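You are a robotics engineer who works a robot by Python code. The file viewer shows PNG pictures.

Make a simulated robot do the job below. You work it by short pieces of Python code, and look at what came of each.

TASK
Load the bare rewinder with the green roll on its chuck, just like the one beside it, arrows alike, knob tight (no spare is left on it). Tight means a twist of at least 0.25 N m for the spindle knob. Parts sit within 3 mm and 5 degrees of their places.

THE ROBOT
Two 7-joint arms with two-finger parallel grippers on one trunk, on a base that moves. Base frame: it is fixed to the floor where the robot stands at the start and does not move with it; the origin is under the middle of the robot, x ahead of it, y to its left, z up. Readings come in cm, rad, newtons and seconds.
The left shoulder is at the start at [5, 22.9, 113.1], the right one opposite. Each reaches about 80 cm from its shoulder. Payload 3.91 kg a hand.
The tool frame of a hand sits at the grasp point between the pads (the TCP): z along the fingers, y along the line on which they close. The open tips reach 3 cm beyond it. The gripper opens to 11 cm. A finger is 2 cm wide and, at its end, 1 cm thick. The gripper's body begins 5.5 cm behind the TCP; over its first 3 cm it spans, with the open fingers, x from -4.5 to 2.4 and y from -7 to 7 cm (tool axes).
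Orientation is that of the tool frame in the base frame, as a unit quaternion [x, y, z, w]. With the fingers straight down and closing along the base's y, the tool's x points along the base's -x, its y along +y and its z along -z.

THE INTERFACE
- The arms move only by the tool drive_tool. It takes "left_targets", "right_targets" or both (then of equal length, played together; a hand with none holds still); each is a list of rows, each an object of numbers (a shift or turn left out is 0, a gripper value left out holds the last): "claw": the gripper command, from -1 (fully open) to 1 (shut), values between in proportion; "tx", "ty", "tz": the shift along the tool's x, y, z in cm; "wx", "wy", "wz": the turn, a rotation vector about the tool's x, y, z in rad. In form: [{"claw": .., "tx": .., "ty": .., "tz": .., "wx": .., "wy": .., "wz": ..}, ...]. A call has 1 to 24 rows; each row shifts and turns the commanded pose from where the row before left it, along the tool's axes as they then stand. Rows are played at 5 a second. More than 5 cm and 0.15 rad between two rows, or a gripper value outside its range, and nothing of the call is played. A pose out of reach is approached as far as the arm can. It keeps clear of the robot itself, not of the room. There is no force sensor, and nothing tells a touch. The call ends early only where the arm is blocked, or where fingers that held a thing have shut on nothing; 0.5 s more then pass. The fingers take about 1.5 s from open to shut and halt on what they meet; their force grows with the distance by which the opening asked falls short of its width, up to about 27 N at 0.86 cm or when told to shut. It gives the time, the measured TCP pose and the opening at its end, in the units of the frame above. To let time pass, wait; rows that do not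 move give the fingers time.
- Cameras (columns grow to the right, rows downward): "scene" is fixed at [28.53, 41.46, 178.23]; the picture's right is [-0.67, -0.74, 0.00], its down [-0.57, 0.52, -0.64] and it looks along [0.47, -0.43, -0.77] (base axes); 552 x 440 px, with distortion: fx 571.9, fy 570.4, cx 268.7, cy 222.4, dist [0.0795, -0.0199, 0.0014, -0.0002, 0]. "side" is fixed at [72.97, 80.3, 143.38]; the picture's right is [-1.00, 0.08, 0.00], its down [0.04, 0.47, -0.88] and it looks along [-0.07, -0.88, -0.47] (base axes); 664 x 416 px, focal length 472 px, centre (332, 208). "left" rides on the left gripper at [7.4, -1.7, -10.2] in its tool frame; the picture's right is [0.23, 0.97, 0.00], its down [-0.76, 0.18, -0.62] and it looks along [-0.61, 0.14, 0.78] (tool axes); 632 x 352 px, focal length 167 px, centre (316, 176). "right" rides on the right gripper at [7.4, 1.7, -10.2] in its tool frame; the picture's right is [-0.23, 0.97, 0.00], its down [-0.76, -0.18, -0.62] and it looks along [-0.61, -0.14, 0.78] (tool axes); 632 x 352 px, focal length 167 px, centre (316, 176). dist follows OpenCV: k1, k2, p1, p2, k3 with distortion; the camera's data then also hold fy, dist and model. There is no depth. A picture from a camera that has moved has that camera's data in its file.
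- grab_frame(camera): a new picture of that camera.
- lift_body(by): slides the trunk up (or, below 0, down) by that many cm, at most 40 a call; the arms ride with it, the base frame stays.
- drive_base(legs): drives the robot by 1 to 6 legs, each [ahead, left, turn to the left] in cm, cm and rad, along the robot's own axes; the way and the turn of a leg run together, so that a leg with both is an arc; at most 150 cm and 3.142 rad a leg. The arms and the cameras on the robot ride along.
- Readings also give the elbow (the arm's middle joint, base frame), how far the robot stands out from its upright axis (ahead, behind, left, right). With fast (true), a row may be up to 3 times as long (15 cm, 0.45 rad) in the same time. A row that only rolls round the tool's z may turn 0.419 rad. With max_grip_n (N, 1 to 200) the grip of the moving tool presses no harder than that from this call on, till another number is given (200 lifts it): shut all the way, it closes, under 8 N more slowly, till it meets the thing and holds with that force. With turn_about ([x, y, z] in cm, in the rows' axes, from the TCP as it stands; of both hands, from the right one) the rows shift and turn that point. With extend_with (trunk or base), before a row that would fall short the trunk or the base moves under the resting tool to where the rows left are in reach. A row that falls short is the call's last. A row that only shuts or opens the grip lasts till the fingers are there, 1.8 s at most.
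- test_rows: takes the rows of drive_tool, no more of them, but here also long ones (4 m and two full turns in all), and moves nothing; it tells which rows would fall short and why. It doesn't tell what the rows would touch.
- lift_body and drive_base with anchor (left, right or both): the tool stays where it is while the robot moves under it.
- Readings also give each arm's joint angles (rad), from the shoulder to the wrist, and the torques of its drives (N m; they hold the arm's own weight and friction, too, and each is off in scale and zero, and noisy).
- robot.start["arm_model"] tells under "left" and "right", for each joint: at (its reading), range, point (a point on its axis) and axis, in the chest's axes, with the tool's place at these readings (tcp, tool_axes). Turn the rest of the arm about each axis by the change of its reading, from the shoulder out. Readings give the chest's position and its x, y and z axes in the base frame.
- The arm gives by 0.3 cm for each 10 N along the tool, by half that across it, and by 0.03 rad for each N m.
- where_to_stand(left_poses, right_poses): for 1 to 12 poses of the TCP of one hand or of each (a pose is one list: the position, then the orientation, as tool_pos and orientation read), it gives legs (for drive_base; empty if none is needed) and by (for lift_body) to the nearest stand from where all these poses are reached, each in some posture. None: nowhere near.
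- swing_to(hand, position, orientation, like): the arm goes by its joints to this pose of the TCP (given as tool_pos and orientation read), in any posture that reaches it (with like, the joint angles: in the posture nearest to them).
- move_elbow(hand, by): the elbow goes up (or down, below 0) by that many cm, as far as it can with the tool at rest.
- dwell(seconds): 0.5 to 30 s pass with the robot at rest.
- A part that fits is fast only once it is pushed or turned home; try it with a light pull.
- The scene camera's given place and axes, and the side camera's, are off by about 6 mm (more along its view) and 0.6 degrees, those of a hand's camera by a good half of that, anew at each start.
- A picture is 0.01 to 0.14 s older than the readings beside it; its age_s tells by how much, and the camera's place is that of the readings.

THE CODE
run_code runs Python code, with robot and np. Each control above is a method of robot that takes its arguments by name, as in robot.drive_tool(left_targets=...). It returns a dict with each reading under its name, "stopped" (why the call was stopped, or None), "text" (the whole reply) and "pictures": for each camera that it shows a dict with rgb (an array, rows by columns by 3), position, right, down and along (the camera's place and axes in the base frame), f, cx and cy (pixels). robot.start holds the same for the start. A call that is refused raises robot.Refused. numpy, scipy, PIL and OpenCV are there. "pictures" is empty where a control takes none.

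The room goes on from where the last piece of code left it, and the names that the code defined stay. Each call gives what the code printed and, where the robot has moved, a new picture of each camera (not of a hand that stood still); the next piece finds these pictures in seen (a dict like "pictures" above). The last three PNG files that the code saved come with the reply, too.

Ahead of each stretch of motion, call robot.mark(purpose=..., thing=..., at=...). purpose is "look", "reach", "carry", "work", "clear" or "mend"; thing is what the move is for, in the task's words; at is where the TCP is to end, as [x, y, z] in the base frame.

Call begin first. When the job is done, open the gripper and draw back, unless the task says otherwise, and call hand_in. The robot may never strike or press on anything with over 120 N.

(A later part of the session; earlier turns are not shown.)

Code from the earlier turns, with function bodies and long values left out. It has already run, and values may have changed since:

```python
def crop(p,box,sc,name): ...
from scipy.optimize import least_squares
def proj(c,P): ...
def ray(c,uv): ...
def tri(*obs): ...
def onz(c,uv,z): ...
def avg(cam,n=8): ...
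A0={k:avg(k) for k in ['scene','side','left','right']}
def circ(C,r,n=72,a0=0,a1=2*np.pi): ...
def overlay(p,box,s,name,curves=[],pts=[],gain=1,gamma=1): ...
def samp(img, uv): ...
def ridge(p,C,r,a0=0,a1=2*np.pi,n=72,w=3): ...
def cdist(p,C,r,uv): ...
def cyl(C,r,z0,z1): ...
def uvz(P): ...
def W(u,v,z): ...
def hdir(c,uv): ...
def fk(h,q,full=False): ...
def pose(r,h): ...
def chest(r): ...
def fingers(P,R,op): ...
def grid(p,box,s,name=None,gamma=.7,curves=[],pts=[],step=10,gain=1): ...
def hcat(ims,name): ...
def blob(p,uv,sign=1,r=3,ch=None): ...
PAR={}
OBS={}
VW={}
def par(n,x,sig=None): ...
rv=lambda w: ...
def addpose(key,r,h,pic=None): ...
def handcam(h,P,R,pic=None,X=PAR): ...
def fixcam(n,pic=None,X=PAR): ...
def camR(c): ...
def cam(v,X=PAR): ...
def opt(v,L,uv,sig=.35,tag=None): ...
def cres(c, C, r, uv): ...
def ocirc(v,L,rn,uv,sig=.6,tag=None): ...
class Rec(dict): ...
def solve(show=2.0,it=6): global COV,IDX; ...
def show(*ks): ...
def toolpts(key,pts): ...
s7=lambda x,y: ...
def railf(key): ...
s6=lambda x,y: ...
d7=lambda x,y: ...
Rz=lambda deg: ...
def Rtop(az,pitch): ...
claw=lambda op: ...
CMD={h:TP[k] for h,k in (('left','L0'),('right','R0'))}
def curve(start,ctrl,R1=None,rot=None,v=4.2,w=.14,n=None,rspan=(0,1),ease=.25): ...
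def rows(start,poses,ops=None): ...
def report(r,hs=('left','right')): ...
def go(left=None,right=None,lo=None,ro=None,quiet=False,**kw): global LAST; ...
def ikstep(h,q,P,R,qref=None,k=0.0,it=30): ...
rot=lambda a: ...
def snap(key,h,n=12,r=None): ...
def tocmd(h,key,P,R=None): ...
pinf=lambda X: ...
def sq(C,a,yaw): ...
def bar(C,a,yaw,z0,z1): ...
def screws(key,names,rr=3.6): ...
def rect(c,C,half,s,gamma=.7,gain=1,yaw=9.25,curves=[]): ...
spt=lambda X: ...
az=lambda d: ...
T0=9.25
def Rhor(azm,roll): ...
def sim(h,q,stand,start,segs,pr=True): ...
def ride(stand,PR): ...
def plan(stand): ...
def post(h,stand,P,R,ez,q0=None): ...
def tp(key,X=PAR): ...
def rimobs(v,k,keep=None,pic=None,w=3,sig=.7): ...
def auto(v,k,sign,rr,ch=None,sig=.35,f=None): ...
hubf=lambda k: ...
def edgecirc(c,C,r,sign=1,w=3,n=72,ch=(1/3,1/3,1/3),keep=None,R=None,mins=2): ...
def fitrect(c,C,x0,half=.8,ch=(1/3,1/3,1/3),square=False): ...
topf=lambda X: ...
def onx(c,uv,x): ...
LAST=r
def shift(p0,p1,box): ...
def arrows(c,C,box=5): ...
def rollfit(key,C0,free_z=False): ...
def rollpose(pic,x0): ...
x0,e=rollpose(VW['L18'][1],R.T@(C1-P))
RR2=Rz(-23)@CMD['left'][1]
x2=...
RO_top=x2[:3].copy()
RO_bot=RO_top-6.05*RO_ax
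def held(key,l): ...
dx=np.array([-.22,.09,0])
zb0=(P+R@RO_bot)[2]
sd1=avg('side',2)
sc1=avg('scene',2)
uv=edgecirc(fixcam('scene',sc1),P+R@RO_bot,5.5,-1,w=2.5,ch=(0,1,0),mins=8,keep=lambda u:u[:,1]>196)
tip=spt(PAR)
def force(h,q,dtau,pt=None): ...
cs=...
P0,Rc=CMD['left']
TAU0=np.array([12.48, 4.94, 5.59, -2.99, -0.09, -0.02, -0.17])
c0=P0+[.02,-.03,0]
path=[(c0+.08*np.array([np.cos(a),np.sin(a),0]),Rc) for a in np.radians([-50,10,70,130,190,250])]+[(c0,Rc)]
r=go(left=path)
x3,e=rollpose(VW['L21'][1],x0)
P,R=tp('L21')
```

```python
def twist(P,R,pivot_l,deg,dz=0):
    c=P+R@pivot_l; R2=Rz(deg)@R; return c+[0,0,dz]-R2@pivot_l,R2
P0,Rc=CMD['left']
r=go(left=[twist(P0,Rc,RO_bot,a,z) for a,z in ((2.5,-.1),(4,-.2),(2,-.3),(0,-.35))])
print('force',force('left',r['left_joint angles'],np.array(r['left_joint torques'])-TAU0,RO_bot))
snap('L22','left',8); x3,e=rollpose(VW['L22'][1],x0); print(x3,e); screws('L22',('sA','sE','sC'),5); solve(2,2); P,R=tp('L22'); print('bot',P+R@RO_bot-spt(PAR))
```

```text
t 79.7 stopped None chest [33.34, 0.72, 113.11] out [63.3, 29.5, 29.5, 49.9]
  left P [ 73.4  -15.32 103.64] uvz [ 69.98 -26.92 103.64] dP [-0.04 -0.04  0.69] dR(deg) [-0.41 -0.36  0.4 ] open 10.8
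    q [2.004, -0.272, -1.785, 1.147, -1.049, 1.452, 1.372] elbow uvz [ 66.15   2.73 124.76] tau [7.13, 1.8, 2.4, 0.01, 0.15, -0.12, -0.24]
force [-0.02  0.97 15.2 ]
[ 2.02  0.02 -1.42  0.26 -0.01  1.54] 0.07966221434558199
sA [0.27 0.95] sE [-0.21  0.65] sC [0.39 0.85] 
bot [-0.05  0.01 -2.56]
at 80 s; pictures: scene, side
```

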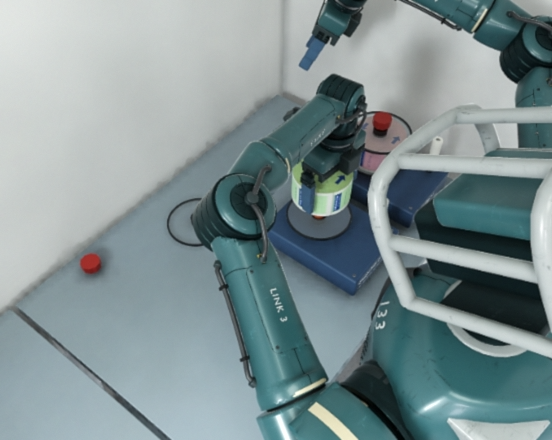

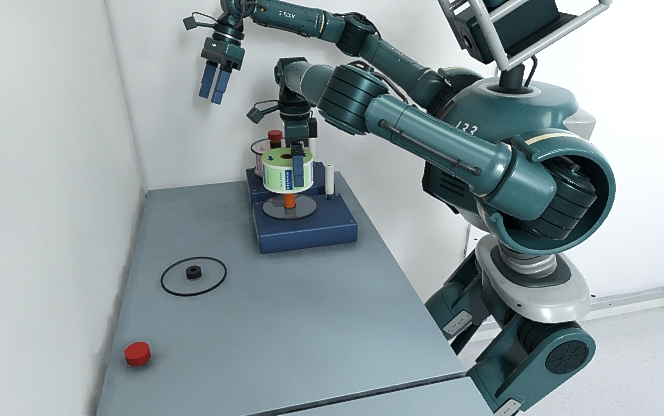

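```python
SP=PAR['sp']; cs=[circ([SP[0],SP[1],z],r_) for z,r_ in ((99.4,1.05),(99.0,1.2),(93.2,1.2))]
hcat([grid(cam('L16'),(470,235,550,325),10,gamma=.8),grid(cam('L16'),(470,235,550,325),10,gamma=.8,curves=cs+[circ(spt(PAR),.3)])],'a.png')
hcat([grid(A0['side'],(122,348,162,402),14,gamma=1),grid(cam('R10'),(82,55,142,90),14,gamma=1),grid(cam('L11'),(300,138,342,180),12,gamma=.8)],'b.png')
sd1=avg('side',4); sc1=avg('scene',4); snap('R21','right',16)
P,R=tp('L22'); zb=(P+R@RO_bot)[2]; cs=cyl(SP,5.52,zb,zb+6.05)+[circ(SP+[0,0,1.65],6.48),circ([SP[0],SP[1],zb+6.05],1.52)]
hcat([grid(cam('R21'),(180,150,280,230),9,curves=cs),grid(fixcam('scene',sc1),(280,160,360,245),9,curves=cs)],'c.png')
```

```text
at 80 s; pictures: a.png, b.png, c.png
```

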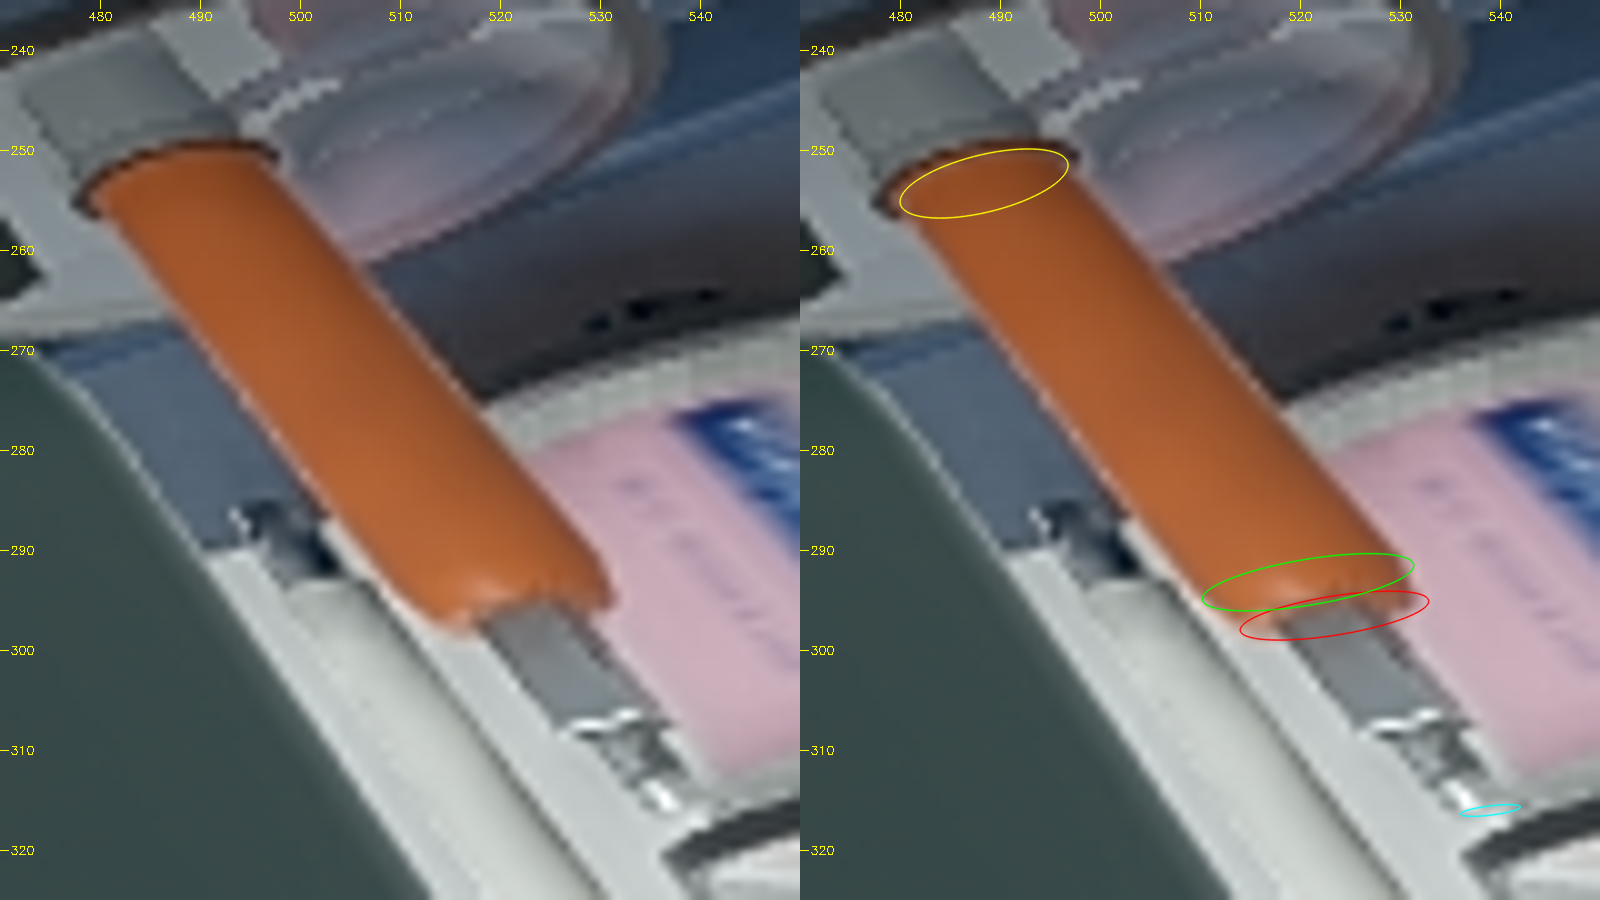

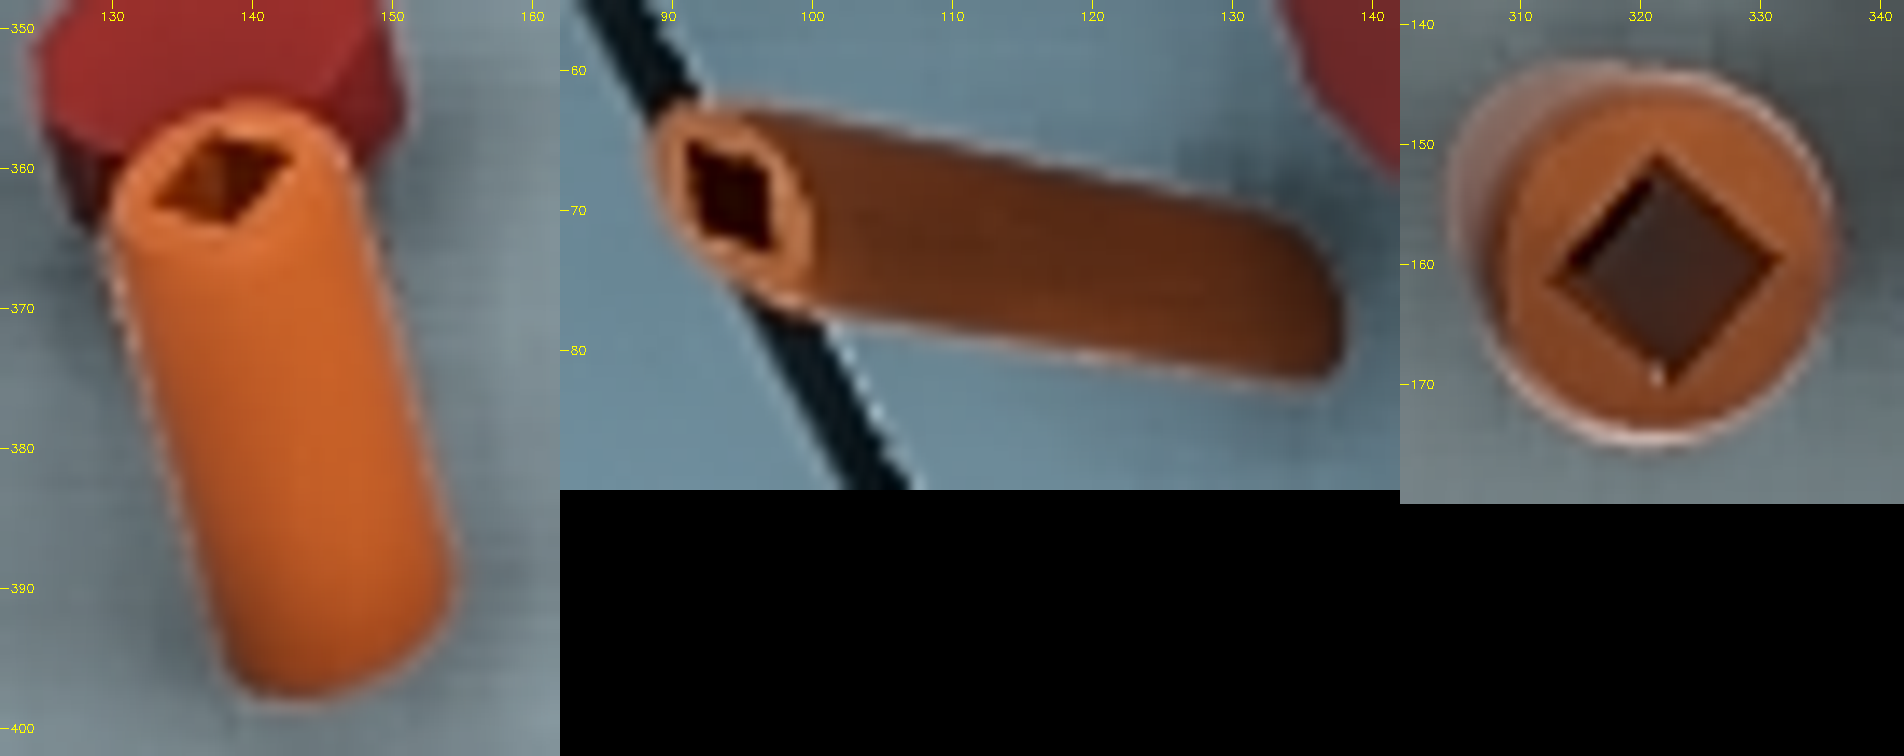

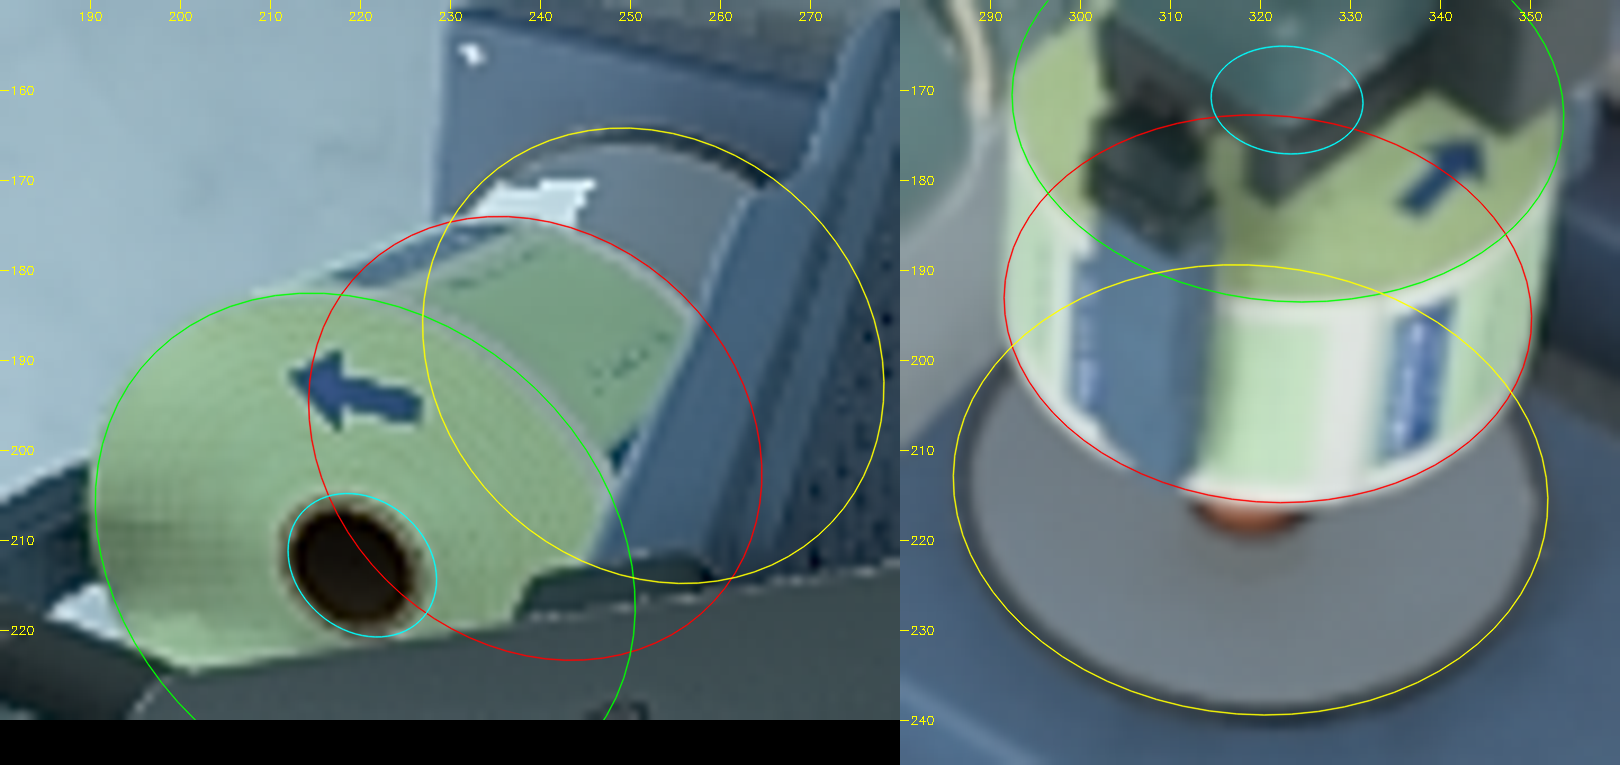

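```python
P0,Rc=CMD['left']
r=go(left=[(P0+[0,0,z],Rc) for z in (-.15,-.3,-.45)])
print('force',force('left',r['left_joint angles'],np.array(r['left_joint torques'])-TAU0,RO_bot))
snap('L23','left',8); x3,e=rollpose(VW['L23'][1],x0); print(x3,e); screws('L23',('sA','sE','sC'),5); solve(2,2); P,R=tp('L23'); print('bot',P+R@RO_bot-spt(PAR))
```

```text
t 80.5 stopped None chest [33.21, 0.81, 112.97] out [63.2, 29.5, 29.5, 49.9]
  left P [ 73.39 -15.31 103.63] uvz [ 69.97 -26.91 103.63] dP [-0.05 -0.03  1.13] dR(deg) [-0.64 -0.47  0.4 ] open 10.8
    q [2.002, -0.272, -1.785, 1.147, -1.052, 1.449, 1.368] elbow uvz [ 66.55   3.04 124.86] tau [3.51, 0.39, -0.01, 1.06, -0.2, -0.56, -0.09]
force [-2.6   2.45 25.62]
[ 2.02  0.02 -1.42  0.25  0.03  1.54] 0.07256064675222339
sA [0.2  0.26] sE [-0.26  1.07] sC [0.54 0.12] 
bot [-0.06  0.   -2.56]
at 81 s; pictures: scene, side
```

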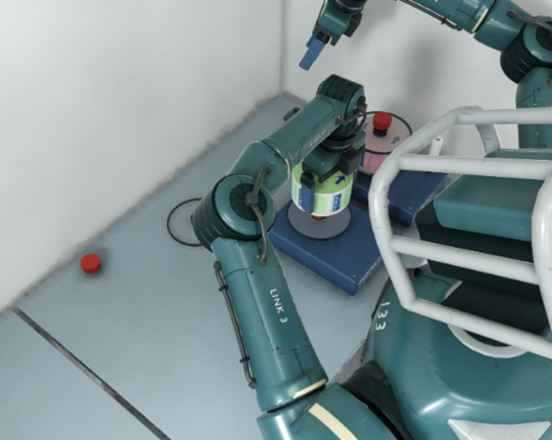

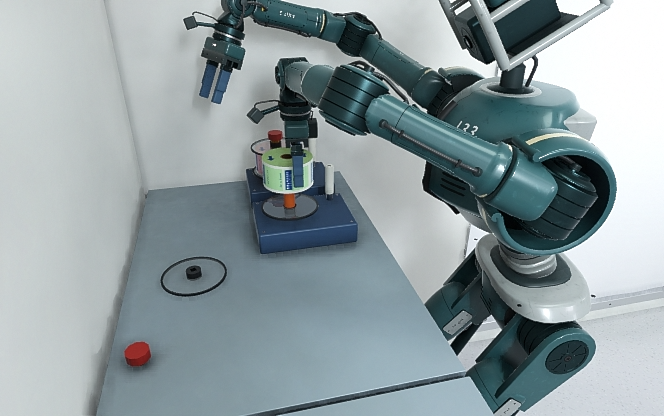

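```python
P0,Rc=CMD['left']
robot.mark(purpose='mend',thing='green roll',at=(PAR['sp']+[0,0,1.65]-RR2@RO_bot).round(1).tolist())
c0=P0+[.03,-.03,1.0]
path=[(P0+[0,0,.6],Rc),(c0,Rc)]+[(c0+rr*np.array([np.cos(a),np.sin(a),0]),Rc) for rr,a in zip((.1,.16,.16,.16,.16,.16,.16),np.radians([-45,-15,45,105,165,225,285]))]+[(c0+[0,0,-.1],Rc),(c0+[0,0,-.4],Rc)]
r=go(left=path)
print('force',force('left',r['left_joint angles'],np.array(r['left_joint torques'])-TAU0,RO_bot))
snap('L24','left',8); x3,e=rollpose(VW['L24'][1],x0); print(x3,e); screws('L24',('sA','sE','sC'),5); solve(2,2); P,R=tp('L24'); print('bot',P+R@RO_bot-spt(PAR))
```

```text
t 83.0 stopped None chest [33.34, 0.84, 112.97] out [63.4, 29.5, 29.5, 50.0]
  left P [ 73.67 -15.41 103.05] uvz [ 70.23 -27.05 103.05] dP [ 0.2  -0.1  -0.05] dR(deg) [-0.07  0.22  0.17] open 10.8
    q [1.991, -0.281, -1.791, 1.136, -1.051, 1.456, 1.363] elbow uvz [ 66.48   2.5  124.75] tau [12.85, 4.91, 5.89, -2.48, -0.09, -0.13, -0.13]
force [ 0.12  0.39 -0.34]
[ 2.03  0.02 -1.42  0.25  0.03  1.54] 0.08787563756987488
sA [ 0.11 -0.01] sE [-0.02  0.26] sC [ 0.38 -0.43] 
bot [-0.04 -0.06 -3.15]
at 83 s; pictures: scene, left, side
```

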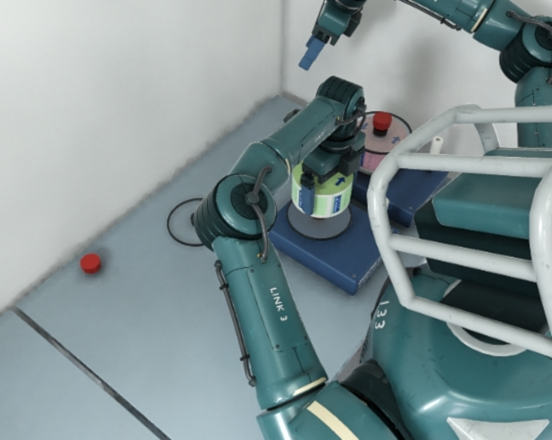

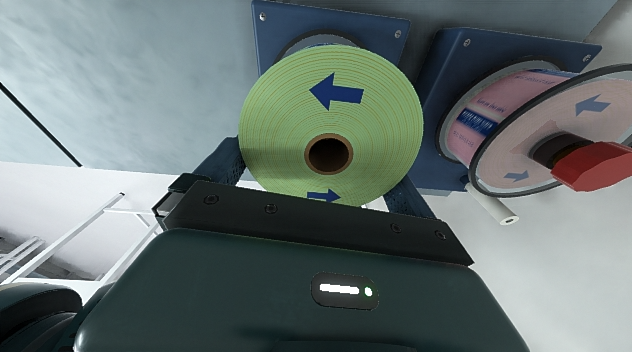

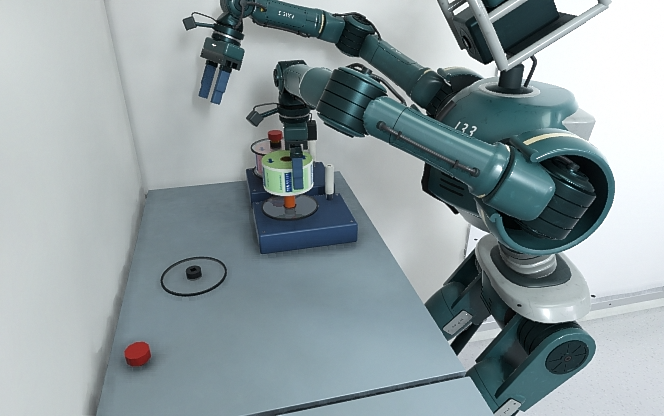

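```python
P0,Rc=CMD['left']
robot.mark(purpose='carry',thing='green roll',at=(PAR['sp']+[0,0,1.65]-RR2@RO_bot).round(1).tolist())
r=go(left=curve(CMD['left'],[P0+[0,0,-5.2]],v=1.0))
print('force',force('left',r['left_joint angles'],np.array(r['left_joint torques'])-TAU0,RO_bot))
snap('L25','left',12); x3,e=rollpose(VW['L25'][1],x0); print(x3,e); P,R=tp('L25'); print('bot',P+R@RO_bot-PAR['sp'])
cs=cyl(PAR['sp'],5.5,93.25,99.3)
hcat([grid(cam('L25'),(280,110,380,210),7,curves=[circ(spt(PAR),.3),sq(spt(PAR)-[0,0,.85],1,T0)]),grid(fixcam('side',avg('side',2)),(250,150,330,225),10,curves=cs)],'b.png')
```

```text
t 84.7 stopped None chest [33.32, 0.84, 112.98] out [63.4, 29.5, 29.5, 50.0]
  left P [ 73.62 -15.37  97.88] uvz [ 70.19 -27.    97.88] dP [ 0.15 -0.06 -0.02] dR(deg) [-0.07  0.11  0.17] open 10.8
    q [1.911, -0.284, -1.857, 1.18, -1.105, 1.363, 1.389] elbow uvz [ 67.42   2.34 122.48] tau [13.61, 3.2, 5.78, -2.08, -0.11, -0.13, -0.12]
force [ 0.37  0.54 -0.17]
[ 2.02  0.02 -1.43  0.27 -0.11  1.54] 0.08918086745953885
bot [-0.02 -0.1   1.69]
at 85 s; pictures: scene, left, side, b.png
```

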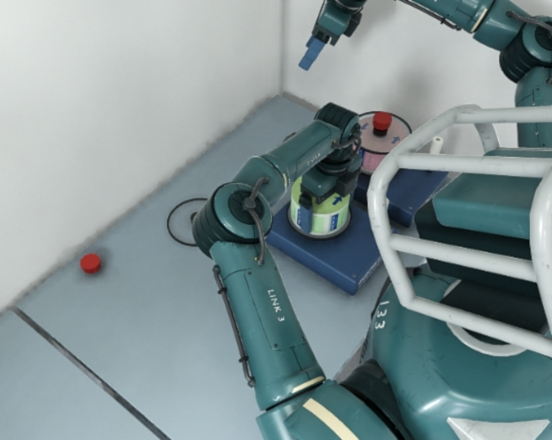

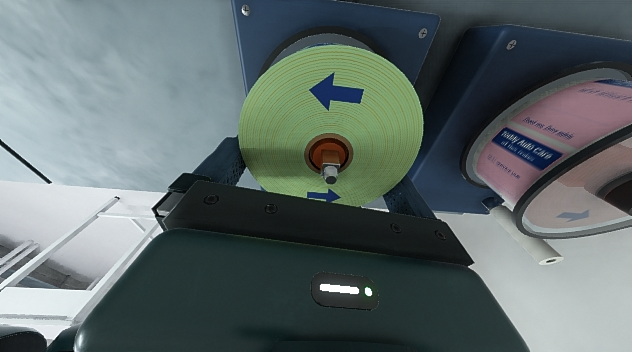

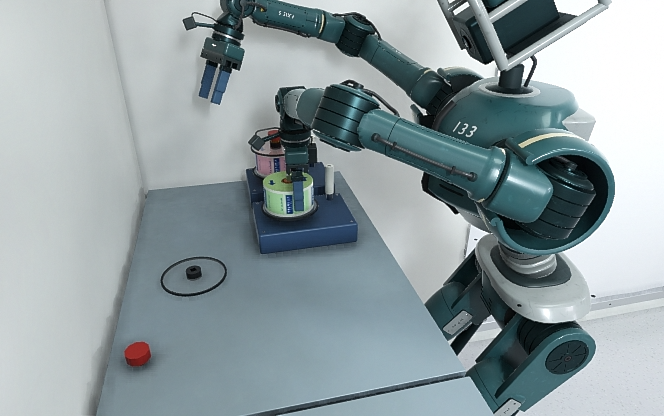

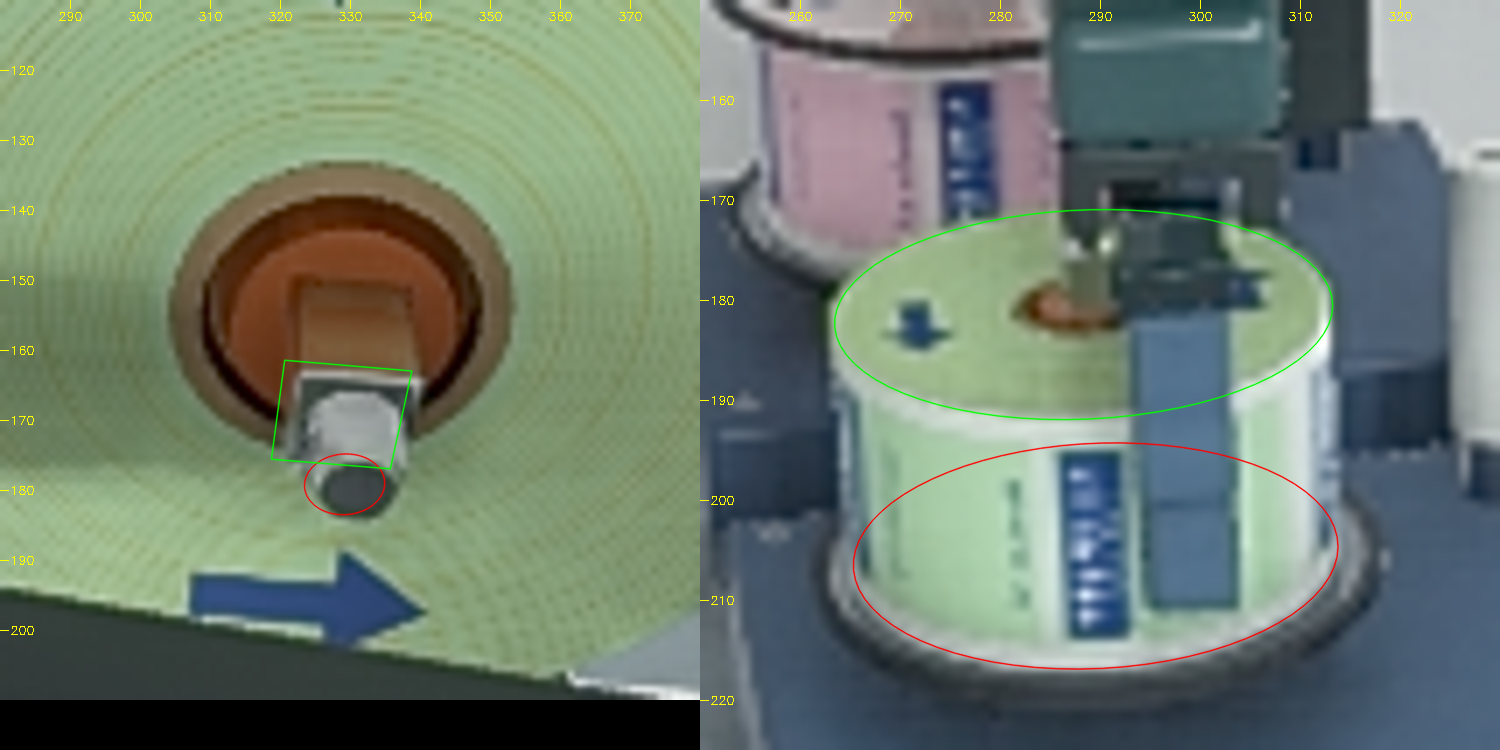

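```python
c=cam('L25'); zq=PAR['zsp'][0]-.85
a_,b_=onz(c,(280+298/7,110+376/7),zq),onz(c,(280+420/7,110+377/7),zq); print('spindle yaw',az(a_-b_)-T0-90)
P0,Rc=CMD['left']; fw=Rc[:,0].copy(); fw[2]=0
robot.mark(purpose='clear',thing='green roll',at=(P0-1.5*fw+[0,0,9]).round(1).tolist())
up=[(P0+[0,0,-.15],Rc),(P0+[0,0,-.15],Rc)]+[(P0-a*fw+[0,0,z],Rc) for a,z in ((.5,-.1),(1.1,.6),(1.4,2.6),(1.5,5.6),(1.5,9))]
RK=Rtop(T0-10,26); G_KN=np.array([-.5,0,3]); PgK=np.array([*PAR['knob'][:2],PAR['knob'][2]-1.65])-RK@G_KN; PpreK=PgK+[0,0,5]
pl=curve(up[-1],[up[-1][0]+W(2,8,4),PpreK+W(-3,0,10),PpreK],RK,v=4.4)
RF1=Rtop(T0+21,28); PgF=PAR['fl1']+[0,0,.6]-RF1@np.array([-.6,0,3]); PpreF=PgF+[0,0,5]
pr=curve(CMD['right'],[W(90,-32,112),PpreF+[0,0,10],PpreF],RF1,v=4.2)
pr=[CMD['right']]*7+pr
Cc=np.array(LAST['chest position']); ql=LAST['left_joint angles']; qr=LAST['right_joint angles']
def skel(h,q):
    p,R_,pt,ax=fk(h,q,True); return np.array([pt[3]+(pt[5]-pt[3])*a for a in np.linspace(0,1,8)]+[p+R_@l for l in ([0,0,3],[0,0,-3],[0,4,-8],[0,-4,-8],[0,0,-13],[8.5,0,-11])])+Cc
for P_,R_ in up: ql,e,el=ikstep('left',ql,P_-Cc,R_,it=6)
for i in range(max(len(pl),len(pr))):
    ql,e1,el=ikstep('left',ql,pl[min(i,len(pl)-1)][0]-Cc,pl[min(i,len(pl)-1)][1],it=6); qr,e2,er=ikstep('right',qr,pr[min(i,len(pr)-1)][0]-Cc,pr[min(i,len(pr)-1)][1],it=6)
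    A,B=skel('left',ql),skel('right',qr); print(i,round(np.linalg.norm(A[:,None]-B[None],axis=2).min(),1),uvz(er+Cc),round(np.linalg.norm(B-spt(PAR),axis=1).min(),1))
print(ql,qr,PAR['fl1'],PAR['hhub'],PAR['knob'])
```

```text
spindle yaw 5.266883046982073
0 15.4 [ 50.33 -51.36 125.57] 24.8
1 16.8 [ 50.33 -51.36 125.57] 24.8
2 19.6 [ 50.33 -51.36 125.57] 24.8
3 22.6 [ 50.33 -51.36 125.57] 24.8
4 24.7 [ 50.33 -51.36 125.57] 24.8
5 27.3 [ 50.33 -51.36 125.57] 24.8
6 30.1 [ 50.33 -51.36 125.57] 24.8
7 32.3 [ 50.56 -51.21 125.56] 24.4
8 33.0 [ 51.28 -50.69 125.55] 23.3
9 32.1 [ 52.6  -49.66 125.52] 21.7
10 31.2 [ 54.02 -48.41 125.47] 20.6
11 30.2 [ 55.53 -46.94 125.32] 20.1
12 28.9 [ 57.07 -45.26 125.04] 19.9
13 26.4 [ 58.6  -43.4  124.55] 19.9
14 23.4 [ 60.07 -41.46 123.79] 20.2
15 20.9 [ 61.39 -39.57 122.7 ] 18.8
16 19.2 [ 62.47 -38.06 121.22] 16.2
17 18.5 [ 62.93 -37.55 120.17] 14.5
18 18.5 [ 63.04 -37.47 119.82] 13.9
[ 1.79  0.53 -2.02  1.21 -1.57  0.97  0.72] [ 1.82  0.21 -2.04  1.27 -1.45  0.83  0.55] [95.2   0.28 86.21] [1.4] [99.9  22.7  88.31]
at 85 s; pictures: none, as the robot has not moved
```

```python
r=go(left=up,lo=[0,11,11,11,11,11,11],quiet=True)
robot.mark(purpose='reach',thing='upper flange (right hand) and spindle knob (left hand)',at=PgF.round(1).tolist())
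if not r['stopped']:
    r=go(left=pl,lo=np.linspace(11,5.8,len(pl)),right=pr,ro=4.7)
    snap('L26','left',16); snap('R22','right',16)
    cs=cyl(PAR['knob'],1.9,PAR['knob'][2]-1.6,PAR['knob'][2])+[circ(PAR['fl1']+[0,0,.2],6),circ(hubf('fl1')(PAR),1.48)]
    hcat([grid(cam('L26'),(265,110,375,200),8,curves=cs[:2]),grid(cam('R22'),(255,90,395,215),6,curves=cs[2:])],'a.png')
```

```text
t 90.9 stopped None chest [33.3, 0.86, 113.0] out [69.9, 29.5, 44.2, 35.0]
  left P [99.02 22.77 94.46] uvz [101.39   6.56  94.46] dP [-0.02  0.06 -0.11] dR(deg) [-0.07  0.23  0.03] open 5.81
    q [1.792, 0.525, -2.032, 1.208, -1.555, 0.958, 0.71] elbow uvz [ 70.76  26.86 118.3 ] tau [14.79, -0.52, 5.36, -1.32, -0.19, -0.39, -0.17]
  right P [94.54 -0.   94.69] uvz [ 93.31 -15.2   94.69] dP [ 0.1   0.16 -0.05] dR(deg) [-0.03  0.06 -0.03] open 4.71
    q [1.813, 0.213, -2.026, 1.265, -1.468, 0.84, 0.546] elbow uvz [ 63.24 -37.54 119.73] tau [15.03, 0.96, 5.19, -2.19, -0.33, -0.39, -0.08]
at 91 s; pictures: scene, right, left, side, a.png
```

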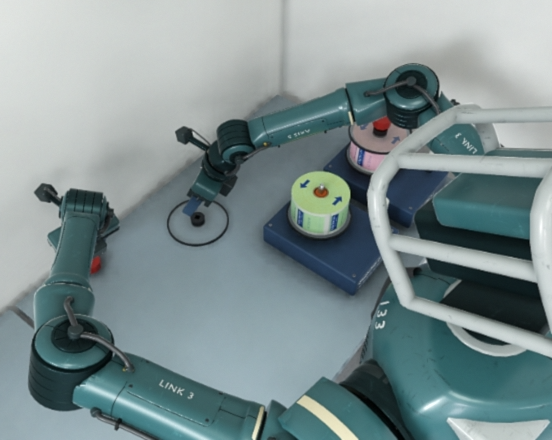

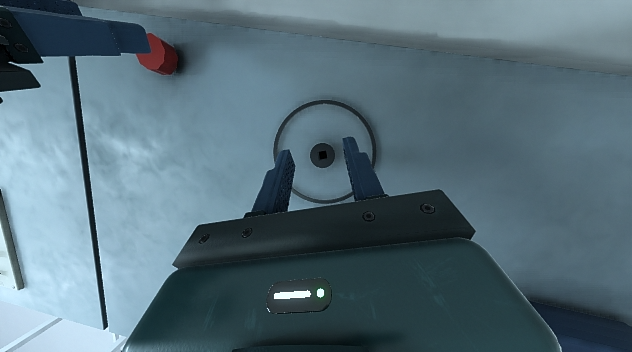

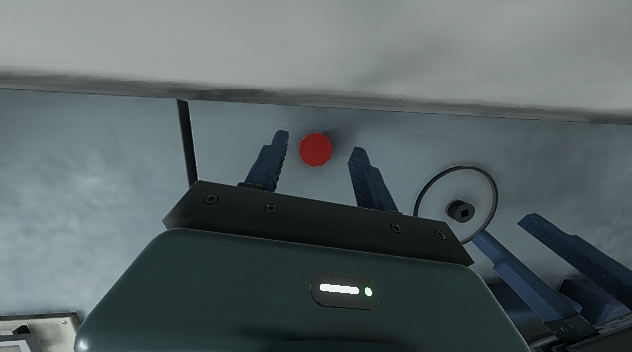

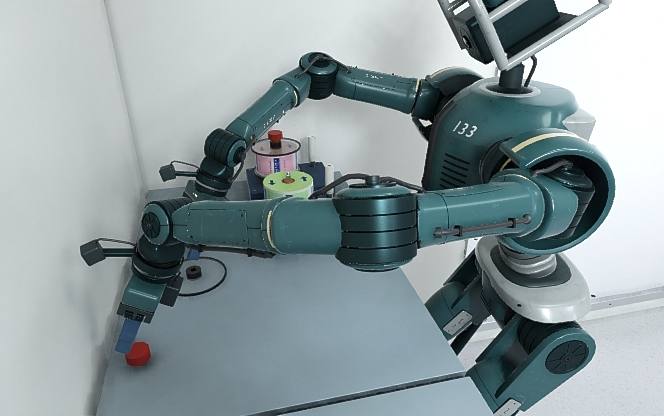

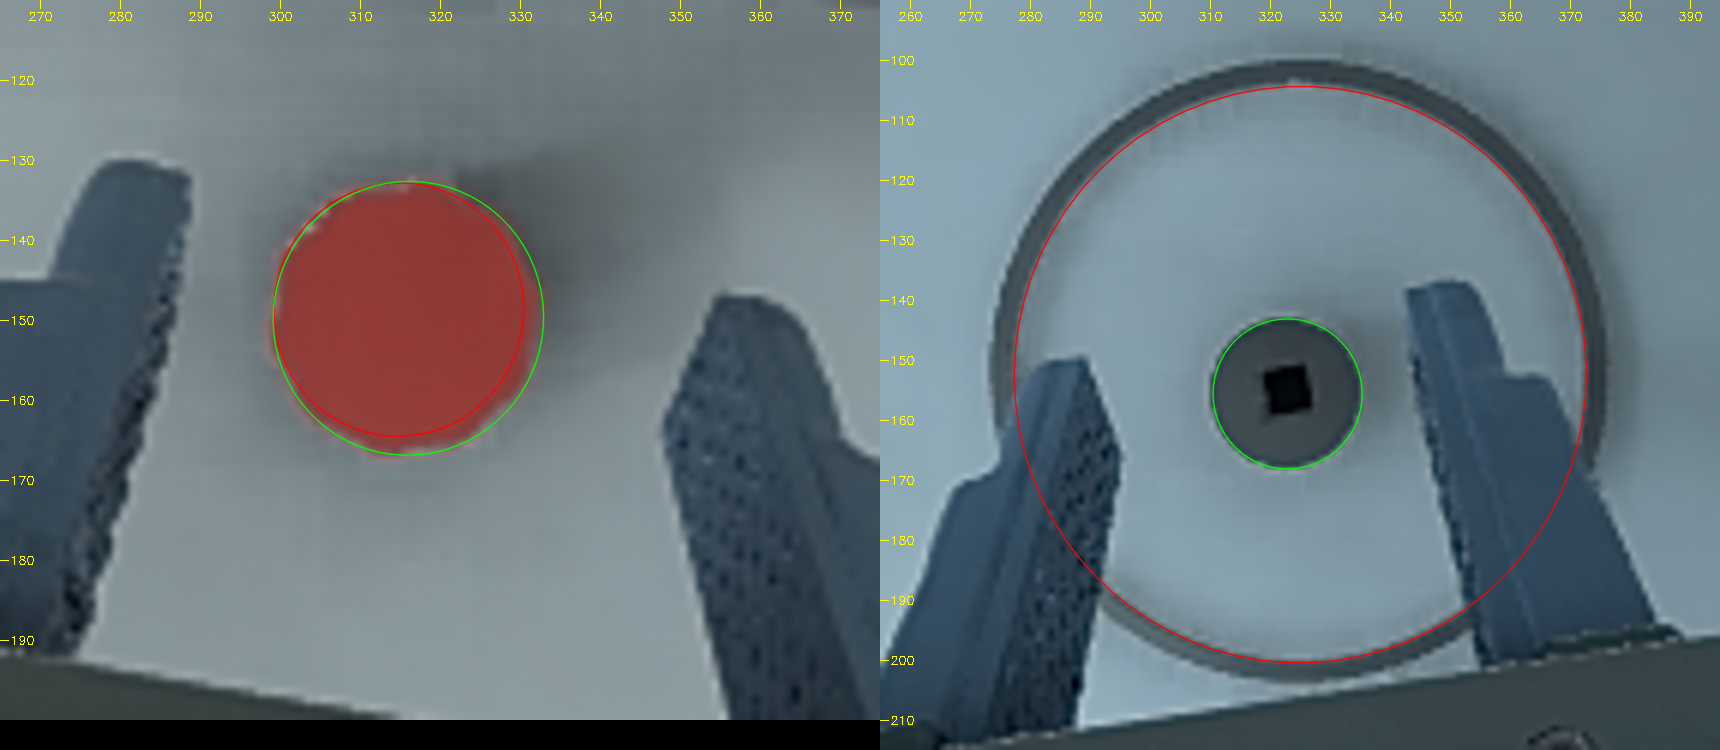

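```python
def knobfit(c,C,keep=None,w=3,verbose=False):
    uv=edgecirc(c,C,1.85,-1,w=w,n=180,ch=(1,-.5,-.5),mins=6,keep=keep); Q=np.array([uvz(onz(c,u,C[2])-C)[:2] for u in uv]); out=[]
    for N in (8,10,12,16):
        def f(x):
            d=Q-x[:2]; a=(np.arctan2(d[:,1],d[:,0])-x[3]+np.pi/N)%(2*np.pi/N)-np.pi/N; return np.linalg.norm(d,axis=1)*np.cos(a)-x[2]
        r=min((least_squares(f,[0,0,1.8,a0],loss='soft_l1',f_scale=.04) for a0 in np.linspace(0,2*np.pi/N,4,endpoint=False)),key=lambda r:r.cost)
        out.append((r.cost,N,C+W(*r.x[:2],0),r.x[2],(np.degrees(r.x[3])+180/N)%(360/N)-180/N))
    if verbose: print([(round(o[0],3),o[1]) for o in out])
    return min(out,key=lambda o:o[0])[1:]
N,Ck,ap,fa=knobfit(cam('L26'),PAR['knob'],verbose=True); print(N,Ck,ap,fa)
print(knobfit(cam('L11'),PAR['knob'],keep=lambda u:u[:,0]>373,verbose=True))
opt('L26','knob',proj(cam('L26'),Ck)[0],.3); auto('L26','hub1',-1,6,None,.6,hubf('fl1'))
par('rin',6.0,.02); uv=edgecirc(cam('R22'),PAR['fl1']+[0,0,.2],6.0,-1,keep=lambda u:(u[:,1]<148)|((u[:,0]>297)&(u[:,0]<348))); ocirc('R22',lambda X:X['fl1']+[0,0,.2],'rin',uv,.7,'fl1in')
solve(2,3); show('fl1','knob')
step=360/N; azk=(fa+90+10+step/2)%step-step/2-10; print('hand azimuth',azk)
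RK=Rtop(T0+azk,26); PgK=np.array([*PAR['knob'][:2],PAR['knob'][2]-1.62])-RK@G_KN; PgF=PAR['fl1']+[0,0,.58]-RF1@np.array([-.6,0,3])
PcL,RcL=tocmd('left','L26',PgK,RK); PcR,RcR=tocmd('right','R22',PgF,RF1); print(PgF,PgK)
r=go(left=curve(CMD['left'],[PcL],RcL,n=5,rspan=(0,.6)),right=curve(CMD['right'],[PcR],RcR,n=5))
snap('L27','left',16); snap('R23','right',16)
cs=cyl(PAR['knob'],1.9,PAR['knob'][2]-1.6,PAR['knob'][2])+[circ(PAR['fl1']+[0,0,.2],6),circ(hubf('fl1')(PAR),1.48)]
hcat([grid(cam('L27'),(265,110,375,200),8,curves=cs[:2]),grid(cam('R23'),(245,80,405,220),5,curves=cs[2:])],'a.png')
hcat([grid(cam('L27'),(430,180,600,310),5,curves=cs[2:]+fingers(*tp('R23'),4.7)),grid(cam('R23'),(0,0,150,70),5,curves=cs[:2])],'b.png')
```

```text
[(np.float64(0.147), 8), (np.float64(0.01), 10), (np.float64(0.077), 12), (np.float64(0.064), 16)]
10 [99.9  22.75 88.31] 1.831073777963432 10.440453684909013
[(np.float64(0.089), 8), (np.float64(0.024), 10), (np.float64(0.068), 12), (np.float64(0.062), 16)]
(10, array([99.89, 22.67, 88.31]), np.float64(1.8348638548832705), np.float64(10.074455713857027))
L26 hub1 [-0.69 -0.24]
fl1 [95.205, 0.292, 86.2] +- [0.025, 0.026, 0.039]
knob [99.901, 22.719, 88.312] +- [0.041, 0.044, 0.084]
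hand azimuth -7.559546315090984
[94.45 -0.15 89.71] [99.04 22.69 89.61]
t 92.3 stopped None chest [33.3, 0.85, 113.0] out [69.8, 29.5, 43.5, 34.6]
  left P [99.11 22.65 89.7 ] uvz [101.46   6.42  89.7 ] dP [0.09 0.   0.04] dR(deg) [-0.21  0.05 -0.1 ] open 5.81
    q [1.712, 0.497, -2.063, 1.185, -1.625, 0.888, 0.803] elbow uvz [ 71.21  25.61 116.28] tau [14.84, -0.33, 5.0, -0.72, -0.25, -0.47, -0.1]
  right P [94.34 -0.22 89.72] uvz [ 93.08 -15.38  89.72] dP [-0.05  0.01 -0.01] dR(deg) [-0.14  0.12 -0.02] open 4.71
    q [1.731, 0.199, -2.068, 1.246, -1.538, 0.763, 0.583] elbow uvz [ 63.86 -37.08 116.9 ] tau [14.8, -0.02, 5.34, -2.31, -0.18, -0.31, -0.12]
at 92 s; pictures: scene, right, left, side, a.png, b.png
```

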